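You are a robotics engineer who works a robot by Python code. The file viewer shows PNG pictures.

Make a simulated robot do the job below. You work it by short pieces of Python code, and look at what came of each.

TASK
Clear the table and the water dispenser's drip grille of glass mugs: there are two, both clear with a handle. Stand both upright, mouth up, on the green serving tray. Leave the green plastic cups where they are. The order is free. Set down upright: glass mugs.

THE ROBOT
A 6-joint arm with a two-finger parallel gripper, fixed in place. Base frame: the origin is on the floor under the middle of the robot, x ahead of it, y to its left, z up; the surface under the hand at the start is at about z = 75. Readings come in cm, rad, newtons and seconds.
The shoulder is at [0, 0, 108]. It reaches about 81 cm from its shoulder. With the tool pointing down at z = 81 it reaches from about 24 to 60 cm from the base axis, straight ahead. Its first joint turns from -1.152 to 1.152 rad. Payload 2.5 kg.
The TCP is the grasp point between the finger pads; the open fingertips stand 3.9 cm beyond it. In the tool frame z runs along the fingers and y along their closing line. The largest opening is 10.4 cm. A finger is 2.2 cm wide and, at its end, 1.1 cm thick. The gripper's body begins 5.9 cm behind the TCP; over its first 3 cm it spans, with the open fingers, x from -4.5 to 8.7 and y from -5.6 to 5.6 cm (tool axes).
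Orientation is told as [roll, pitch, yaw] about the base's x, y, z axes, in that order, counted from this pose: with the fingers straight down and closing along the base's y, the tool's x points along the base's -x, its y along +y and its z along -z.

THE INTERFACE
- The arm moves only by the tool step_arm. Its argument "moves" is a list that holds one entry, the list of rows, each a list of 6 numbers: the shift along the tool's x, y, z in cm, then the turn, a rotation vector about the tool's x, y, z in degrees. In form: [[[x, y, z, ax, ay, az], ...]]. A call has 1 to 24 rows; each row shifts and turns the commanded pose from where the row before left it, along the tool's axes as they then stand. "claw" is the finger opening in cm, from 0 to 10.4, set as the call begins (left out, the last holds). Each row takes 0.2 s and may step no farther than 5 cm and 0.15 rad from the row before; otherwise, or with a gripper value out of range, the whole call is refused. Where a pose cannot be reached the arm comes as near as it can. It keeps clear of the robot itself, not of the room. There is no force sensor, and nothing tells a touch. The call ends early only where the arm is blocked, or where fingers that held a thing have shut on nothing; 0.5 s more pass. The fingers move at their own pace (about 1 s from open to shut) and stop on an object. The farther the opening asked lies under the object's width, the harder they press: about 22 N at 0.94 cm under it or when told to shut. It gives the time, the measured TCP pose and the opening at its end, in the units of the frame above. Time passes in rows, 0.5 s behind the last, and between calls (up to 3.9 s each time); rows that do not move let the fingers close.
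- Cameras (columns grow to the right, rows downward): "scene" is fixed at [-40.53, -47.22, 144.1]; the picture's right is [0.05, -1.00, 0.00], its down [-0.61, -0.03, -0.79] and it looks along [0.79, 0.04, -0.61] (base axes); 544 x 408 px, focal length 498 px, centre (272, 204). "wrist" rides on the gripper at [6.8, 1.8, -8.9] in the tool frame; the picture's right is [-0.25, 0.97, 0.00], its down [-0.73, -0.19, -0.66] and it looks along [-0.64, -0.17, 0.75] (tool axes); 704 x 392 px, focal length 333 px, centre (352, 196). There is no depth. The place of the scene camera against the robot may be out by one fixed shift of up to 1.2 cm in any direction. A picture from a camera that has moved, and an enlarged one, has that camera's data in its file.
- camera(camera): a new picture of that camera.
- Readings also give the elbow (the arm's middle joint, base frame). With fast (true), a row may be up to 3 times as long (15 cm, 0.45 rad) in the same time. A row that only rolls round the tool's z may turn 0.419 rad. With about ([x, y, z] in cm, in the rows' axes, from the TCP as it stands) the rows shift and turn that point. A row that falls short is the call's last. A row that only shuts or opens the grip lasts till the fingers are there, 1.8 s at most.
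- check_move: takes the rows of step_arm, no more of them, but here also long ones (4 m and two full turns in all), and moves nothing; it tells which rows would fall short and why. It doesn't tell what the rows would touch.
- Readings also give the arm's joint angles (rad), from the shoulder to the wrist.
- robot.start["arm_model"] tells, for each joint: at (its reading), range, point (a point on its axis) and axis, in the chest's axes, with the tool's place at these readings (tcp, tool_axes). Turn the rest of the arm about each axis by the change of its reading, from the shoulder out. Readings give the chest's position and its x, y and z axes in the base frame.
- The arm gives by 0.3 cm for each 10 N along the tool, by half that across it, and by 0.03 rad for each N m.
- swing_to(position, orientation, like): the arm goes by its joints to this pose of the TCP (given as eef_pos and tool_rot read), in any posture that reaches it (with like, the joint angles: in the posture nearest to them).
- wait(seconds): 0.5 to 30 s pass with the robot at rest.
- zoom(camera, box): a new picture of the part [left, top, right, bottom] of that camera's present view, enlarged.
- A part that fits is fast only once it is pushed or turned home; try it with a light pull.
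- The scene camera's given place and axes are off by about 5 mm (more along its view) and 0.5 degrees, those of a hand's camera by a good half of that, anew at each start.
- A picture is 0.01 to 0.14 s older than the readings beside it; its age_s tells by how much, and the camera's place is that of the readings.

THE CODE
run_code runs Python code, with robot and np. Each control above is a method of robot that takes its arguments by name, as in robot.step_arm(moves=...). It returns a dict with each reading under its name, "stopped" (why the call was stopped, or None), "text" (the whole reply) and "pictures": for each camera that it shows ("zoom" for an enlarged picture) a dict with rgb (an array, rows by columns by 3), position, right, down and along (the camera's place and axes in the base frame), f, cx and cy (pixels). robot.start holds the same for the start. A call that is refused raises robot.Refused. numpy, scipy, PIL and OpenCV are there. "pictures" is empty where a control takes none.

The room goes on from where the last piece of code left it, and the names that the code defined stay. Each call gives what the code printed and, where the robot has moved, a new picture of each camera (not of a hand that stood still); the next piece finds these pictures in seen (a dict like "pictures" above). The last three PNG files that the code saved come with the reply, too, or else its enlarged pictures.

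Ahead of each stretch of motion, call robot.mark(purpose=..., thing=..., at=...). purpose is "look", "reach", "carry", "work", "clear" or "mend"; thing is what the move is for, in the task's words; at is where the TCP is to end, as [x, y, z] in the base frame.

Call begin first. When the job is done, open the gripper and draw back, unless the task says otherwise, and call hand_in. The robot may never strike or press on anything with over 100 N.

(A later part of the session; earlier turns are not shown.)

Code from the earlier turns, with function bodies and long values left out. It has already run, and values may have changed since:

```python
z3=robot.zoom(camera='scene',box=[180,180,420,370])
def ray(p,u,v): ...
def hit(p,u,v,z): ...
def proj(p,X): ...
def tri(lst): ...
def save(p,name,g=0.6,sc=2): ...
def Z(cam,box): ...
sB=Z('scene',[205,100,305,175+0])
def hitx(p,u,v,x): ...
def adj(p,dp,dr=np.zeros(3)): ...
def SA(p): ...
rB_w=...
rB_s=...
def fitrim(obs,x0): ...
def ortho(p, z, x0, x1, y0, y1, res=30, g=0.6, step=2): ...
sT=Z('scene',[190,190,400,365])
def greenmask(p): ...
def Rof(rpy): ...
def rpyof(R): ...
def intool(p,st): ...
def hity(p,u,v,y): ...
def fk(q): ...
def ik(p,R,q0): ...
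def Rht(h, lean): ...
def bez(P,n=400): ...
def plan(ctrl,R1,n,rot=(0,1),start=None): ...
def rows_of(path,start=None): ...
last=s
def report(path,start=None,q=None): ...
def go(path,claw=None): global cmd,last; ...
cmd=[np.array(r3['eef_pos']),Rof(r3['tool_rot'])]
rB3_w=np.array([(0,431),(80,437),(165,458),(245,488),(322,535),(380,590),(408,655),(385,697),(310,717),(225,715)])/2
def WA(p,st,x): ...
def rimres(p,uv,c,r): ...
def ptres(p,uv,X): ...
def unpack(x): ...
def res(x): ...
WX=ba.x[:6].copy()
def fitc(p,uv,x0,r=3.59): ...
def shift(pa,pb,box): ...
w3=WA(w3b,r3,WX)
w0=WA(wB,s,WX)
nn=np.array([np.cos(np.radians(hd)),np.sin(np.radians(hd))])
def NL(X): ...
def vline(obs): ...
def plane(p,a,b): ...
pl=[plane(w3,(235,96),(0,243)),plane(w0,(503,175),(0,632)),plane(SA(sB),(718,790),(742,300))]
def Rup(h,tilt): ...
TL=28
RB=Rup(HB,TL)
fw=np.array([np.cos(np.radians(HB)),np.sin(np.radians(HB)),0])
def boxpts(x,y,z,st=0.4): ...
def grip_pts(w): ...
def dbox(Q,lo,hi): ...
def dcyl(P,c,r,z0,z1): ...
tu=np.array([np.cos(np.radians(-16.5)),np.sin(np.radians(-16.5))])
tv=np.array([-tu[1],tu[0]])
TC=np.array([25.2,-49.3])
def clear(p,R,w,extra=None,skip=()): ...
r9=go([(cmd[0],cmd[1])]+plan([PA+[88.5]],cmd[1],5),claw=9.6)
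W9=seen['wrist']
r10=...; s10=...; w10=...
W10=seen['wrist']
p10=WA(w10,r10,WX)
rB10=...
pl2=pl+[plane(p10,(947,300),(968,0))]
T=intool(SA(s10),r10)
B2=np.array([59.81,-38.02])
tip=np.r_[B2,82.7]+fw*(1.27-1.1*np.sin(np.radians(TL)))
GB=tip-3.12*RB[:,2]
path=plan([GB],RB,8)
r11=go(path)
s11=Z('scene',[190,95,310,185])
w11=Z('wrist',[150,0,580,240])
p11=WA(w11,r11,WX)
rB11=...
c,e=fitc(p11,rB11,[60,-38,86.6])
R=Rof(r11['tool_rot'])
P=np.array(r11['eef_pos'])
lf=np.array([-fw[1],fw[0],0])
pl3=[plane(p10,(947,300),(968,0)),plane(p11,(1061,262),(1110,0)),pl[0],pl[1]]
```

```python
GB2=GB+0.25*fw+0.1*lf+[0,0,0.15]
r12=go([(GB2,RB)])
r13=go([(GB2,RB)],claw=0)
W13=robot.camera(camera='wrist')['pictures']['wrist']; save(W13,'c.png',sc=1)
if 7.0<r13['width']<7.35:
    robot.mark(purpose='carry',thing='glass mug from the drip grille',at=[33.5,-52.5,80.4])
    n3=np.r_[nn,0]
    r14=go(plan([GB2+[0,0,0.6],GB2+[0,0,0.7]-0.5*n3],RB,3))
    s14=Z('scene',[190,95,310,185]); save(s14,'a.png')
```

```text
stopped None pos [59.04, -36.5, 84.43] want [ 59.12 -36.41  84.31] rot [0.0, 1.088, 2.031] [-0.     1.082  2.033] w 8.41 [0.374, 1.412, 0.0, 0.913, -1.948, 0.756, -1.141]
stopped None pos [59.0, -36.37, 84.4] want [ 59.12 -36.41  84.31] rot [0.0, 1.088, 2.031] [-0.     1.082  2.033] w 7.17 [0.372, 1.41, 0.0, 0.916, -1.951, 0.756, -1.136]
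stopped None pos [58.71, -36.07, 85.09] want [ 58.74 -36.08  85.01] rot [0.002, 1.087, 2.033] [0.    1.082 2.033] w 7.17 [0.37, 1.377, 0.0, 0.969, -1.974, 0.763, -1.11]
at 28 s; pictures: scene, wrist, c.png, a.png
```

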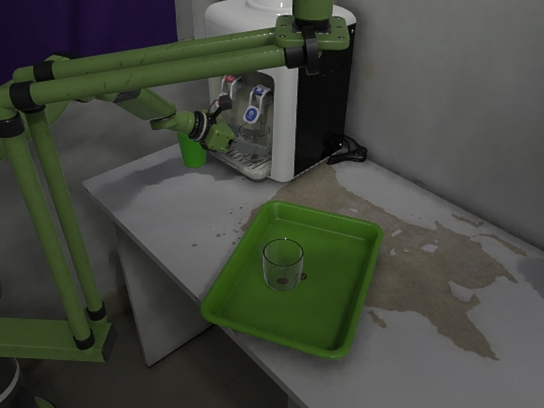

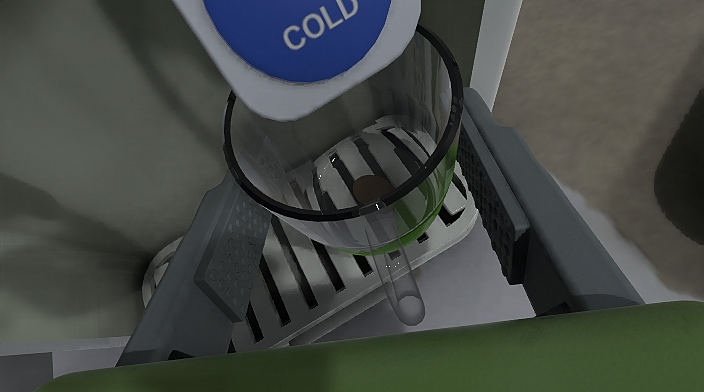

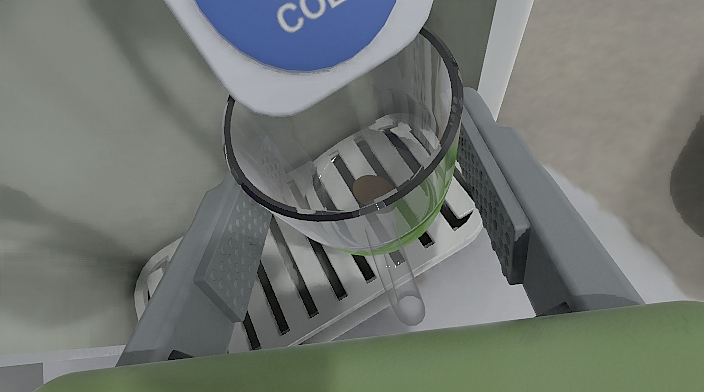

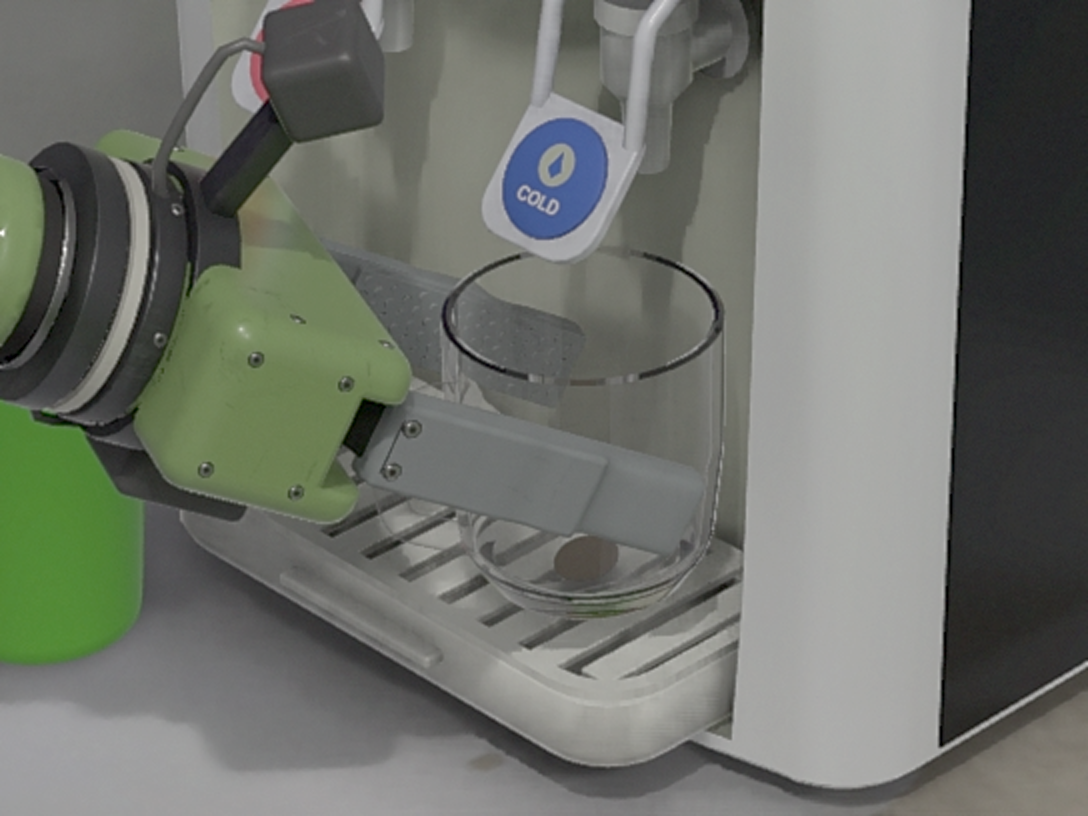

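```python
W14=seen['wrist']
p9=WA(W9,r9,WX)
print('A handle',hit(p9,422,157,81.5), 'A',fitc(p9,np.array([(273,95),(295,40),(355,17),(410,40),(434,100),(410,148),(355,169),(298,148)]),[24,-46,83]))
def UV(X): return np.r_[(X[:2]-TC)@tu,(X[:2]-TC)@tv].round(1)
print('floor edge',[UV(hit(p9,u,v,75.6)) for u,v in [(128,183),(357,247)]],'rim outer',[UV(hit(p9,u,v,78.2)) for u,v in [(125,237),(340,285),(45,40),(460,187)]])
rB14=np.array([(223,130),(232,170),(262,205),(320,222),(375,211),(420,180),(452,140),(463,100),(452,55),(423,26)])
cB,e=fitc(WA(W14,r14,WX),rB14,[60,-38,87.2]); print(cB,e)
R14=Rof(r14['tool_rot']); P14=np.array(r14['eef_pos'])
off=RB.T@(cB-P14)
an=np.linspace(0,2*np.pi,36,endpoint=False)
mug=np.concatenate([np.c_[r*np.cos(an),r*np.sin(an),np.full(36,z)] for z,r in [(0,3.62),(-2,3.62),(-4,3.62),(-5.5,3.6),(-6.8,3.3),(-7.55,2.7)]])
MUG=(mug+cB-P14)@RB
ZP=84.4-79.1+75.4
for u,v in [(7.5,-4.5),(8.3,-4.5)]:
  for h in (-106,-114,-122):
    Rp=Rup(h,TL); m=TC+u*tu+v*tv; p=np.r_[m-(Rp@off)[:2],ZP]
    q,e=ik(p,Rp,last['joint angles']); print(u,v,h,m.round(1),p.round(1),clear(p,Rp,8.8),q.round(2),round(e,2))
```

```text
A handle [ 27.39569605 -41.50312933  81.5       ] A (array([ 23.88, -45.72,  83.06]), np.float64(0.04))
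floor edge [array([ 14.5, -10.3]), array([15. , 10.4])] rim outer [array([18.2, -9.5]), array([18. ,  9.9]), array([  2.6, -12.7]), array([ 3. , 13.7])]
[ 59.58 -37.65  87.08] 0.06
7.5 -4.5 -106 [ 31.1 -55.7] [ 31.5 -54.   80.7] {'A': -0.24, 'rim': 1.65} [ 0.78  1.42  0.    1.07 -1.92  1.04 -1.03] 0.0
7.5 -4.5 -114 [ 31.1 -55.7] [ 31.8 -54.1  80.7] {'A': 0.72, 'rim': 1.22} [ 0.76  1.5   0.    0.85 -1.74  1.17 -1.24] 0.0
7.5 -4.5 -122 [ 31.1 -55.7] [ 32.  -54.2  80.7] {'A': 1.48, 'rim': 0.9} [ 0.75  1.65  0.    0.5  -1.62  1.38 -1.51] 0.0
8.3 -4.5 -106 [ 31.9 -56. ] [ 32.3 -54.2  80.7] {'A': 0.56, 'rim': 0.99} [ 0.78  1.44  0.    1.02 -1.89  1.04 -1.08] 0.0
8.3 -4.5 -114 [ 31.9 -56. ] [ 32.5 -54.3  80.7] {'A': 1.51, 'rim': 0.85} [ 0.75  1.53  0.    0.78 -1.72  1.19 -1.29] 0.0
8.3 -4.5 -122 [ 31.9 -56. ] [ 32.8 -54.4  80.7] {'A': 2.25, 'rim': 0.8} [ 0.74  1.75  0.    0.25 -1.6   1.45 -1.67] 0.0
at 28 s; pictures: none, as the robot has not moved
```

```python
from functools import lru_cache
@lru_cache(None)
def grip_pts(w):
    tz=np.interp(w,[6.2,7.2,8.5,10.4],[2.65,2.8,3.2,3.9]); P=[]
    for sg in(-1,1):
        P+=[boxpts((-1.1,1.1),(sg*w/2,sg*(w/2+1.1)),(tz-3,tz),0.3),boxpts((-1.3,1.3),(sg*w/2,sg*(w/2+1.6)),(-5.9,tz-2.7),0.5)]
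    P+=[boxpts((-3,2.3),(-5.6,5.6),(-12.5,-5.6),0.7),boxpts((-4.5,-3),(-3.5,3.5),(-12.5,-5.9),0.7),boxpts((4.5,9.8),(0,4),(-12.5,-7.5),0.7),boxpts((-3.6,3.6),(-3.6,3.6),(-25,-13),1.2)]
    return np.concatenate(P)
def clear2(p,R,w,extra=None,skip=()):
    d=clear(p,R,w,extra,skip=tuple(skip)+('rim',))
    P=grip_pts(w) if extra is None else np.r_[grip_pts(w),extra]; P=P@R.T+p
    u=(P[:,:2]-TC)@tu; v=(P[:,:2]-TC)@tv-0.2; e=np.maximum(u-14.5,np.abs(v)-10.0); z=P[:,2]
    prof=np.r_[np.linspace([0,75.4],[1.4,78.5],12),np.linspace([1.4,78.6],[3.4,78.6],8),np.linspace([3.5,78.5],[3.5,75],8)]
    d['rim']=round(float(np.min(np.hypot(e[:,None]-prof[:,0],z[:,None]-prof[:,1]))),2); return d
out=[]
for u in (8,8.5,9,9.5,10):
  for v in (-5,-3,0,2,4,5):
    for h in (-85,-92,-100,-107,-114):
        Rp=Rup(h,TL); m=TC+u*tu+v*tv; p=np.r_[m-(Rp@off)[:2],ZP]
        d=clear2(p,Rp,8.6,MUG); out.append((min(d.values()),u,v,h,d))
out.sort(key=lambda t:-t[0])
for o in out[:12]:
    Rp=Rup(o[3],TL); m=TC+o[1]*tu+o[2]*tv; p=np.r_[m-(Rp@off)[:2],ZP]; print(o,ik(p,Rp,last['joint angles'])[0].round(2))
```

```text
(1.54, 8.5, -5, -114, {'A': 1.98, 'rim': 1.54}) [ 0.76  1.55  0.    0.73 -1.7   1.19 -1.33]
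(1.54, 8.5, -3, -114, {'A': 1.72, 'rim': 1.54}) [ 0.73  1.51  0.    0.83 -1.72  1.2  -1.26]
(1.48, 8, -5, -114, {'A': 1.48, 'rim': 1.59}) [ 0.76  1.53  0.    0.78 -1.72  1.18 -1.29]
(1.32, 8.5, 0, -114, {'A': 1.32, 'rim': 1.54}) [ 0.68  1.47  0.    0.94 -1.74  1.23 -1.18]
(1.27, 9, -5, -107, {'A': 1.6, 'rim': 1.27}) [ 0.77  1.48  0.    0.92 -1.83  1.05 -1.16]
(1.27, 9, -3, -107, {'A': 1.57, 'rim': 1.27}) [ 0.74  1.45  0.    1.   -1.85  1.08 -1.11]
(1.27, 9, 0, -107, {'A': 1.55, 'rim': 1.27}) [ 0.69  1.41  0.    1.09 -1.86  1.12 -1.04]
(1.22, 8, -3, -114, {'A': 1.22, 'rim': 2.0}) [ 0.73  1.49  0.    0.87 -1.74  1.19 -1.23]
(1.12, 9, -5, -114, {'A': 2.47, 'rim': 1.12}) [ 0.76  1.57  0.    0.68 -1.69  1.2  -1.37]
(1.12, 9, -3, -114, {'A': 2.21, 'rim': 1.12}) [ 0.72  1.53  0.    0.78 -1.71  1.21 -1.29]
(1.12, 9, 0, -114, {'A': 1.82, 'rim': 1.12}) [ 0.67  1.48  0.    0.9  -1.73  1.24 -1.21]
(1.11, 9, 0, -100, {'A': 1.11, 'rim': 1.29}) [ 0.71  1.36  0.    1.24 -2.04  1.03 -0.89]
at 28 s; pictures: none, as the robot has not moved
```

```python
HP=-114; RP=Rup(HP,TL); mB=TC+8.5*tu-3*tv; PP=np.r_[mB-(RP@off)[:2],ZP]; print(mB,PP)
p0=cmd[0]
path=plan([p0-14*n3+[0,0,0.3],[42,-29,86],[38,-44,88],PP+[0,0,9.5],PP+[0,0,1.6]],RP,24,rot=(0.18,0.85))
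q=report(path)
for p,R in path: print(clear2(p,R,7.2,MUG,skip=('B',)))
c=robot.check_move(moves=[rows_of(path)])['text']; print(c)
```

```text
[ 32.49792171 -54.59058963] [ 33.1637005  -52.91427266  80.7       ]
max step 2.48 max turn 4.47
[ 58.4 -35.8  85. ] [ 0.37  1.37  0.    1.   -1.99  0.76 -1.09] 0.0
[ 57.8 -35.3  85. ] [ 0.36  1.34  0.    1.06 -2.03  0.78 -1.04] 0.0
[ 57.  -34.6  85.1] [ 0.36  1.31  0.    1.13 -2.09  0.8  -0.97] 0.0
[ 55.9 -33.8  85.1] [ 0.35  1.28  0.    1.22 -2.15  0.82 -0.9 ] 0.0
[ 54.5 -32.9  85.2] [ 0.34  1.24  0.    1.32 -2.22  0.86 -0.82] 0.0
[ 52.9 -32.1  85.3] [ 0.34  1.2   0.    1.43 -2.29  0.9  -0.74] 0.0
[ 51.  -31.5  85.4] [ 0.33  1.18  0.    1.5  -2.28  0.95 -0.72] 0.0
[ 48.8 -31.4  85.6] [ 0.32  1.15  0.    1.57 -2.25  1.01 -0.71] 0.0
[ 46.6 -31.9  85.9] [ 0.33  1.13  0.    1.61 -2.22  1.04 -0.7 ] 0.0
[ 44.6 -33.2  86.2] [ 0.36  1.12  0.    1.63 -2.18  1.07 -0.71] 0.0
[ 42.9 -34.9  86.6] [ 0.39  1.12  0.    1.62 -2.13  1.08 -0.74] 0.0
[ 41.4 -36.8  86.9] [ 0.43  1.12  0.    1.59 -2.08  1.1  -0.78] 0.0
[ 40.1 -38.9  87.1] [ 0.47  1.13  0.    1.55 -2.02  1.11 -0.83] 0.0
[ 38.9 -41.   87.3] [ 0.51  1.14  0.    1.48 -1.95  1.12 -0.9 ] 0.0
[ 37.8 -43.2  87.5] [ 0.55  1.17  0.    1.41 -1.89  1.14 -0.97] 0.0
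[ 36.8 -45.2  87.5] [ 0.59  1.2   0.    1.32 -1.83  1.17 -1.04] 0.0
[ 35.9 -47.2  87.4] [ 0.62  1.24  0.    1.22 -1.78  1.2  -1.13] 0.0
[ 35.  -49.   87.1] [ 0.65  1.28  0.    1.1  -1.73  1.23 -1.21] 0.0
[ 34.3 -50.6  86.5] [ 0.68  1.32  0.    1.03 -1.72  1.24 -1.25] 0.0
[ 33.7 -51.8  85.7] [ 0.71  1.36  0.    0.98 -1.72  1.22 -1.26] 0.0
[ 33.4 -52.5  84.5] [ 0.72  1.39  0.    0.94 -1.72  1.21 -1.26] 0.0
[ 33.2 -52.8  83.5] [ 0.73  1.43  0.    0.91 -1.72  1.21 -1.26] 0.0
[ 33.2 -52.9  82.7] [ 0.73  1.45  0.    0.89 -1.72  1.2  -1.26] 0.0
[ 33.2 -52.9  82.3] [ 0.73  1.46  0.    0.88 -1.72  1.2  -1.26] 0.0
{'pillar': 1.4, 'back': 1.08, 'cold': 2.62, 'hot': 1.3, 'grille': 0.36, 'cup': 1.7, 'rim': 7.91}
{'pillar': 1.64, 'back': 1.86, 'cold': 3.16, 'hot': 2.06, 'grille': 0.38, 'cup': 1.85, 'rim': 7.57}
{'pillar': 2.0, 'back': 2.95, 'cold': 2.96, 'hot': 3.13, 'grille': 0.41, 'cup': 2.2, 'rim': 6.91}
{'pillar': 2.65, 'cold': 2.89, 'grille': 0.46, 'cup': 2.8, 'rim': 6.48}
{'cold': 2.83, 'grille': 0.52, 'rim': 6.25}
{'cold': 2.92, 'grille': 0.61, 'rim': 6.41}
{'grille': 1.26, 'rim': 6.43}
{'grille': 2.76, 'rim': 5.97}
{'rim': 4.98}
{'rim': 3.7}
{'rim': 2.57}
{'rim': 2.71}
{'rim': 2.97}
{'rim': 3.19}
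{'rim': 3.55}
{'rim': 4.6}
{'rim': 4.83}
{'rim': 4.95}
{'A': 3.37, 'rim': 4.83}
{'A': 2.89, 'rim': 4.49}
{'A': 2.61, 'rim': 4.18}
{'A': 2.44, 'rim': 3.81}
{'A': 2.42, 'rim': 3.38}
{'A': 2.42, 'rim': 3.17}
every row is in reach
at 28 s; pictures: scene, wrist
```

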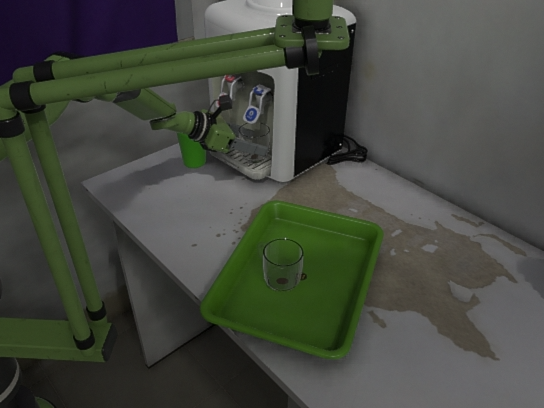

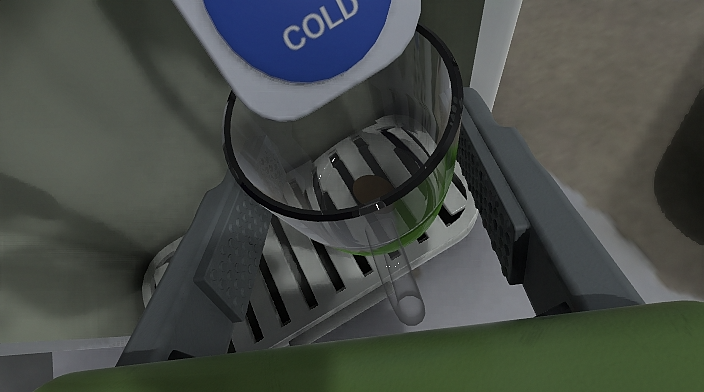

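```python
path=plan([p0-14*n3+[0,0,1.5],[42,-29,86.3],[38,-44,88],PP+[0,0,9.5],PP+[0,0,1.6]],RP,24,rot=(0.18,0.85))
for p,R in path[:8]: print(clear2(p,R,7.2,MUG,skip=('B',)))
robot.mark(purpose='carry',thing='glass mug from the drip grille',at=[float(v) for v in PP.round(1)])
r15=go(path)
s15=Z('scene',[230,160,390,280+20]); save(s15,'a.png');
```

```text
{'pillar': 1.4, 'back': 1.07, 'cold': 2.62, 'hot': 1.29, 'grille': 0.4, 'cup': 1.71, 'rim': 7.94}
{'pillar': 1.64, 'back': 1.85, 'cold': 3.07, 'hot': 2.05, 'grille': 0.48, 'cup': 1.87, 'rim': 7.59}
{'pillar': 2.0, 'back': 2.94, 'cold': 2.78, 'hot': 3.0, 'grille': 0.6, 'cup': 2.22, 'rim': 6.96}
{'pillar': 2.64, 'cold': 2.62, 'grille': 0.73, 'cup': 2.79, 'rim': 6.56}
{'cold': 2.45, 'grille': 0.9, 'rim': 6.39}
{'cold': 2.48, 'grille': 1.08, 'rim': 6.57}
{'grille': 1.62, 'rim': 6.63}
{'grille': 3.12, 'rim': 6.22}
stopped None pos [33.11, -52.88, 82.26] want [ 33.16 -52.91  82.3 ] rot [-0.004, 1.083, 1.149] [0.    1.082 1.152] w 7.17 [0.728, 1.454, 0.0, 0.897, -1.733, 1.201, -1.244]
at 33 s; pictures: scene, wrist, a.png
```

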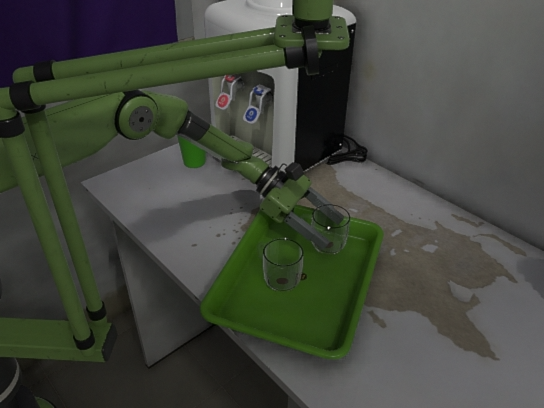

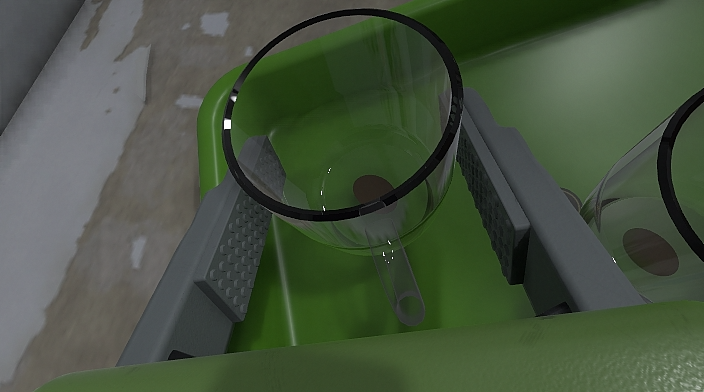

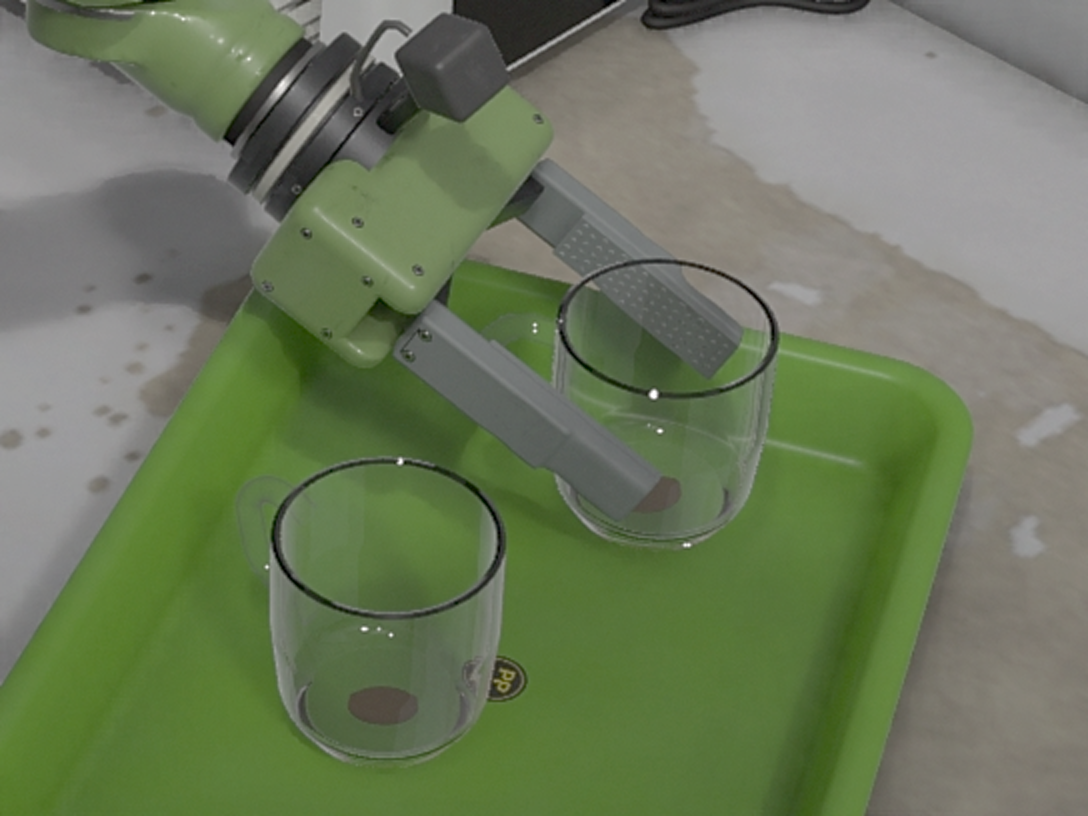

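```python
W15=seen['wrist']; p15=WA(W15,r15,WX)
print(fitc(p15,np.array([(223,130),(232,170),(262,205),(320,222),(375,211),(420,180),(452,140),(463,100),(452,55),(423,26),(365,8),(295,25),(245,68)]),[32,-54,84]))
r16=go(plan([PP],RP,5))
s16=Z('scene',[285,190,385,265]); save(s16,'a.png');
```

```text
(array([ 32.47, -54.48,  84.51]), np.float64(0.05))
stopped None pos [33.13, -52.8, 80.58] want [ 33.16 -52.91  80.7 ] rot [-0.002, 1.084, 1.149] [0.    1.082 1.152] w 7.17 [0.726, 1.506, 0.0, 0.841, -1.731, 1.203, -1.248]
at 34 s; pictures: scene, wrist, a.png
```

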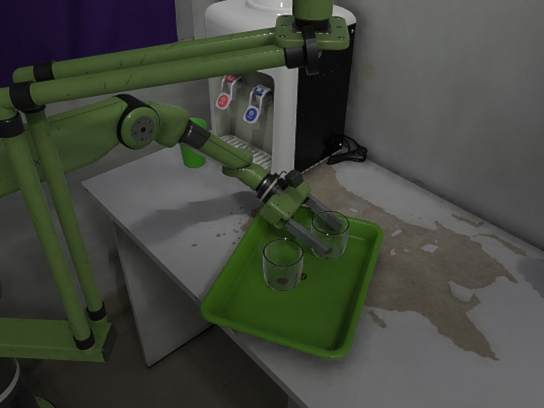

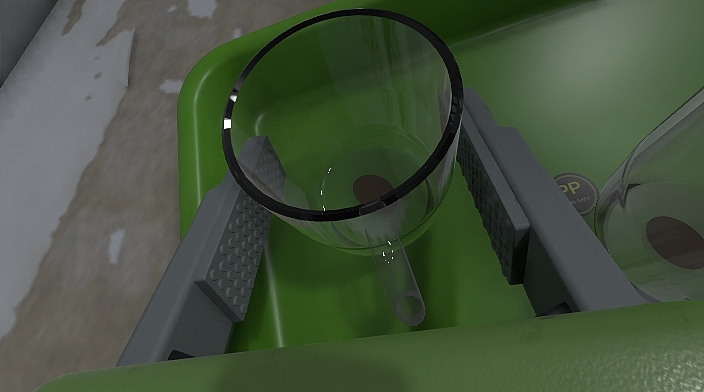

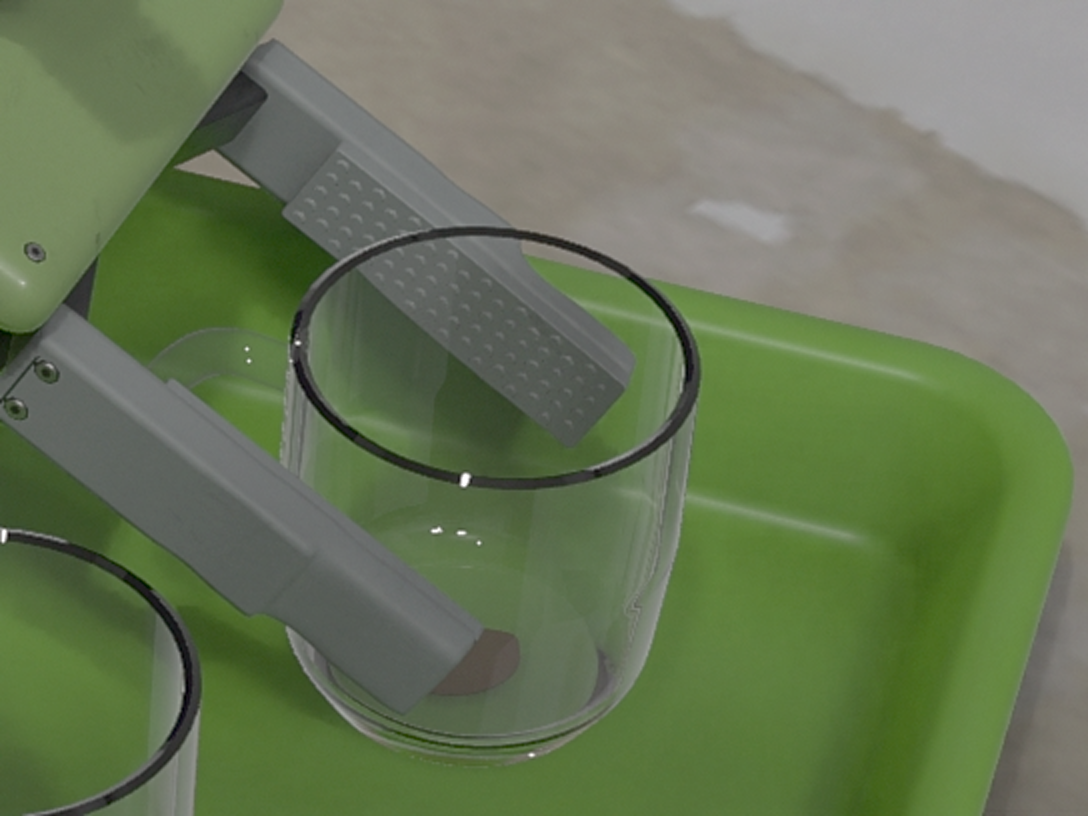

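```python
W16=seen['wrist']; p16=WA(W16,r16,WX)
rb=np.array([(223,130),(232,170),(262,205),(320,222),(375,211),(420,180),(452,140),(463,100),(452,55),(423,26),(365,8),(295,25),(245,68)])
rbs=np.array([(290,340),(320,278),(400,236),(490,226),(590,245),(665,296),(700,370),(672,435),(595,478),(520,490),(430,477),(335,425)])/2
ras=np.array([(271,535),(300,485),(380,458),(460,477),(506,542),(470,598),(390,619),(310,597)])/2
print('B',fitrim([(p16,rb),(SA(s16),rbs)],[32,-54,83,3.6]),fitc(p16,rb,[32,-54,83]))
print('A',fitrim([(p9,np.array([(273,95),(295,40),(355,17),(410,40),(434,100),(410,148),(355,169),(298,148)])),(SA(s15),ras)],[24,-46,83,3.6]))
print('A in W15',fitrim([(p15,np.array([(703,87),(675,112),(657,155),(665,205),(703,261)])),(SA(s15),ras)],[24,-46,83,3.6]))
print('PP label',tri([(p16,573,193),(SA(sT),*proj(SA(sT),[25.2,-49.4,75.3])[0])])[0], tri([(p16,573,193),(SA(z3['pictures']['zoom']),275.5,207)]))
print(shift(W15,W16,(215,0,470,230)))
```

```text
B (array([ 32.55, -54.29,  83.04,   3.52]), np.float64(0.16)) (array([ 32.47, -54.48,  82.77]), np.float64(0.06))
A (array([ 23.88, -45.69,  83.02,   3.58]), np.float64(0.08))
A in W15 (array([ 23.95, -45.69,  82.94,   3.58]), np.float64(0.06))
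PP label [ 25.32494049 -49.35169518  75.1752823 ] (array([ 25.46372743, -49.24737841,  75.43710869]), [np.float64(0.03345512315175764), np.float64(0.03345512315176666)])
((-0.0007933403038293818, -0.14461252665579138), 0.852601264603436)
at 34 s; pictures: none, as the robot has not moved
```

```python
fp=np.array([np.cos(np.radians(HP)),np.sin(np.radians(HP)),0])
END=PP-10*fp+[0,0,13]
path=[(cmd[0],cmd[1])]+plan([PP-3*fp+[0,0,3],END],RP,9)
for p,R in path: print(clear2(p,R,9.0,skip=('B',)))
c=robot.check_move(moves=[rows_of(path)])['text']; print(c)
if c.startswith('every row'):
    robot.mark(purpose='clear',thing='glass mug from the drip grille',at=[float(v) for v in END.round(1)])
    r17=go(path,claw=9.0)
    e1=Z('scene',[190,190,400,365]); save(e1,'a.png')
    e2=Z('scene',[160,75,310,187]); save(e2,'b.png')
    print('tray shift',shift(sT,e1,(30,230,450,400)))
```

```text
{'A': 1.52, 'rim': 1.35}
{'A': 1.52, 'rim': 1.62}
{'A': 1.52, 'rim': 2.19}
{'A': 1.52, 'rim': 3.32}
{'A': 2.1, 'rim': 5.05}
{'A': 3.18, 'rim': 7.03}
{'rim': 8.98}
{'rim': 10.69}
{'rim': 11.95}
{'rim': 12.56}
every row is in reach
stopped None pos [37.12, -43.67, 93.79] want [ 37.23 -43.78  93.7 ] rot [-0.004, 1.084, 1.148] [0.    1.082 1.152] w 8.97 [0.541, 1.108, 0.0, 1.23, -1.669, 1.363, -1.278]
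tray shift ((0.008065730335971466, -0.01670623151241557), 0.8595056729061613)
at 37 s; pictures: scene, wrist, a.png, b.png
```

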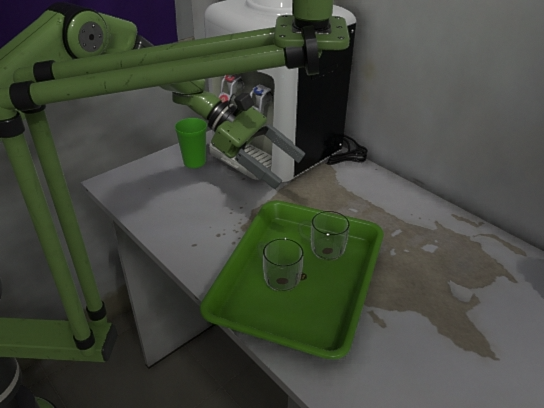

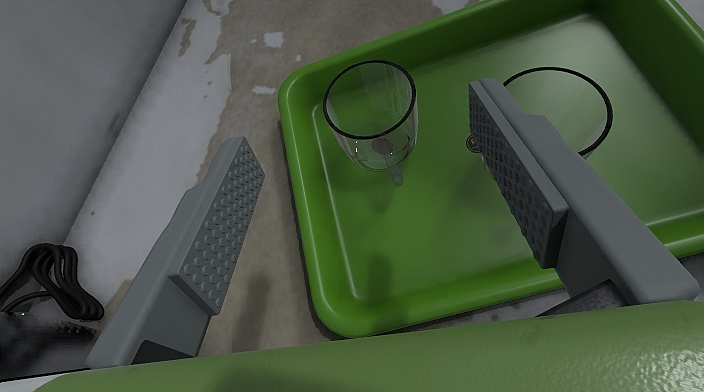

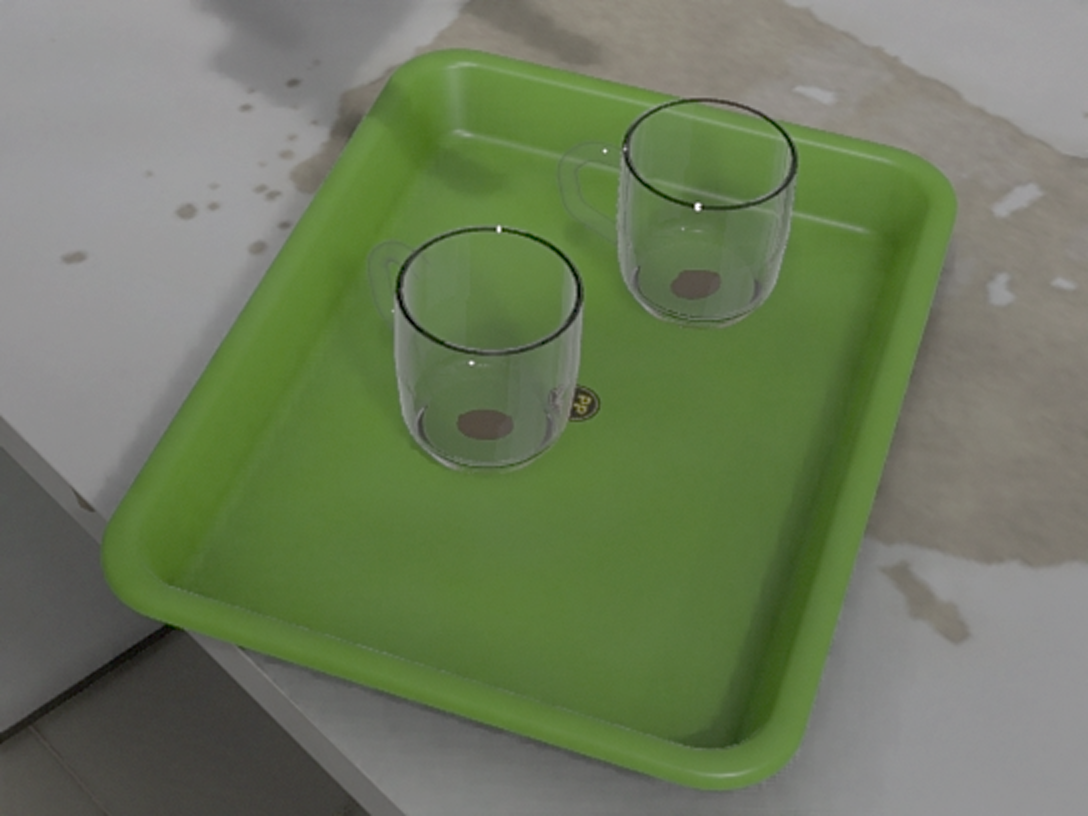

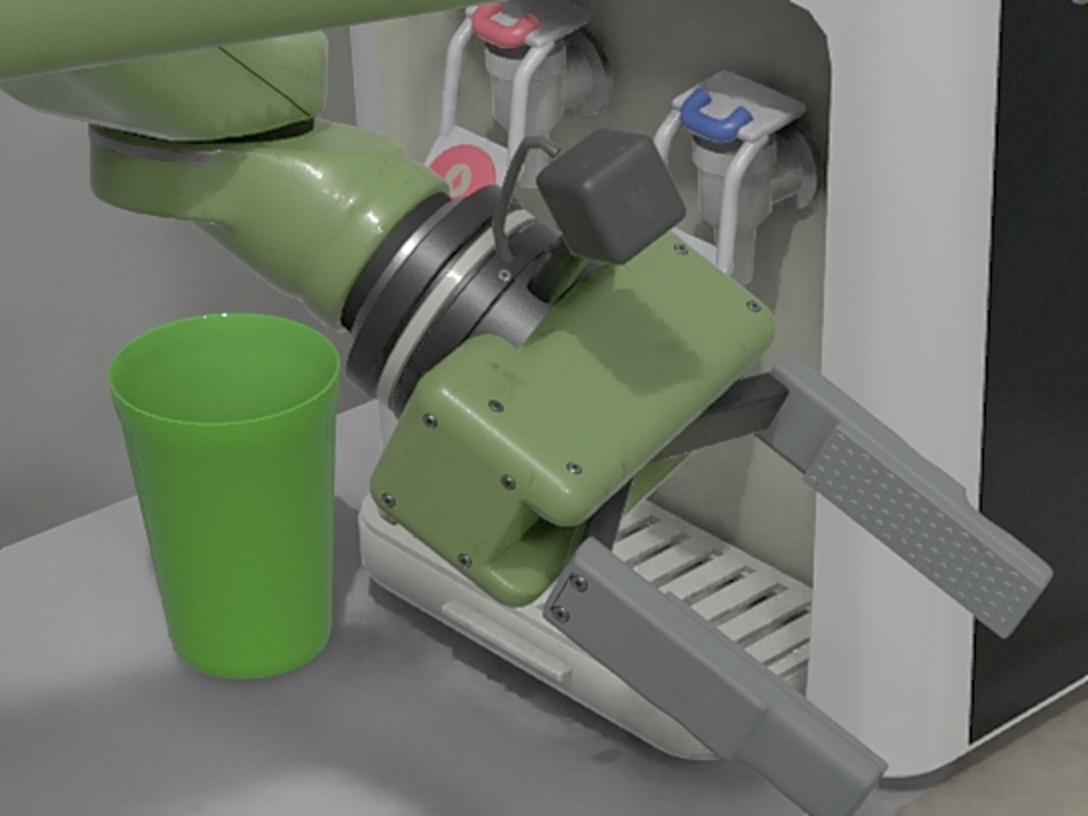

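Request:
hand_in()

```text
Handed in.
```

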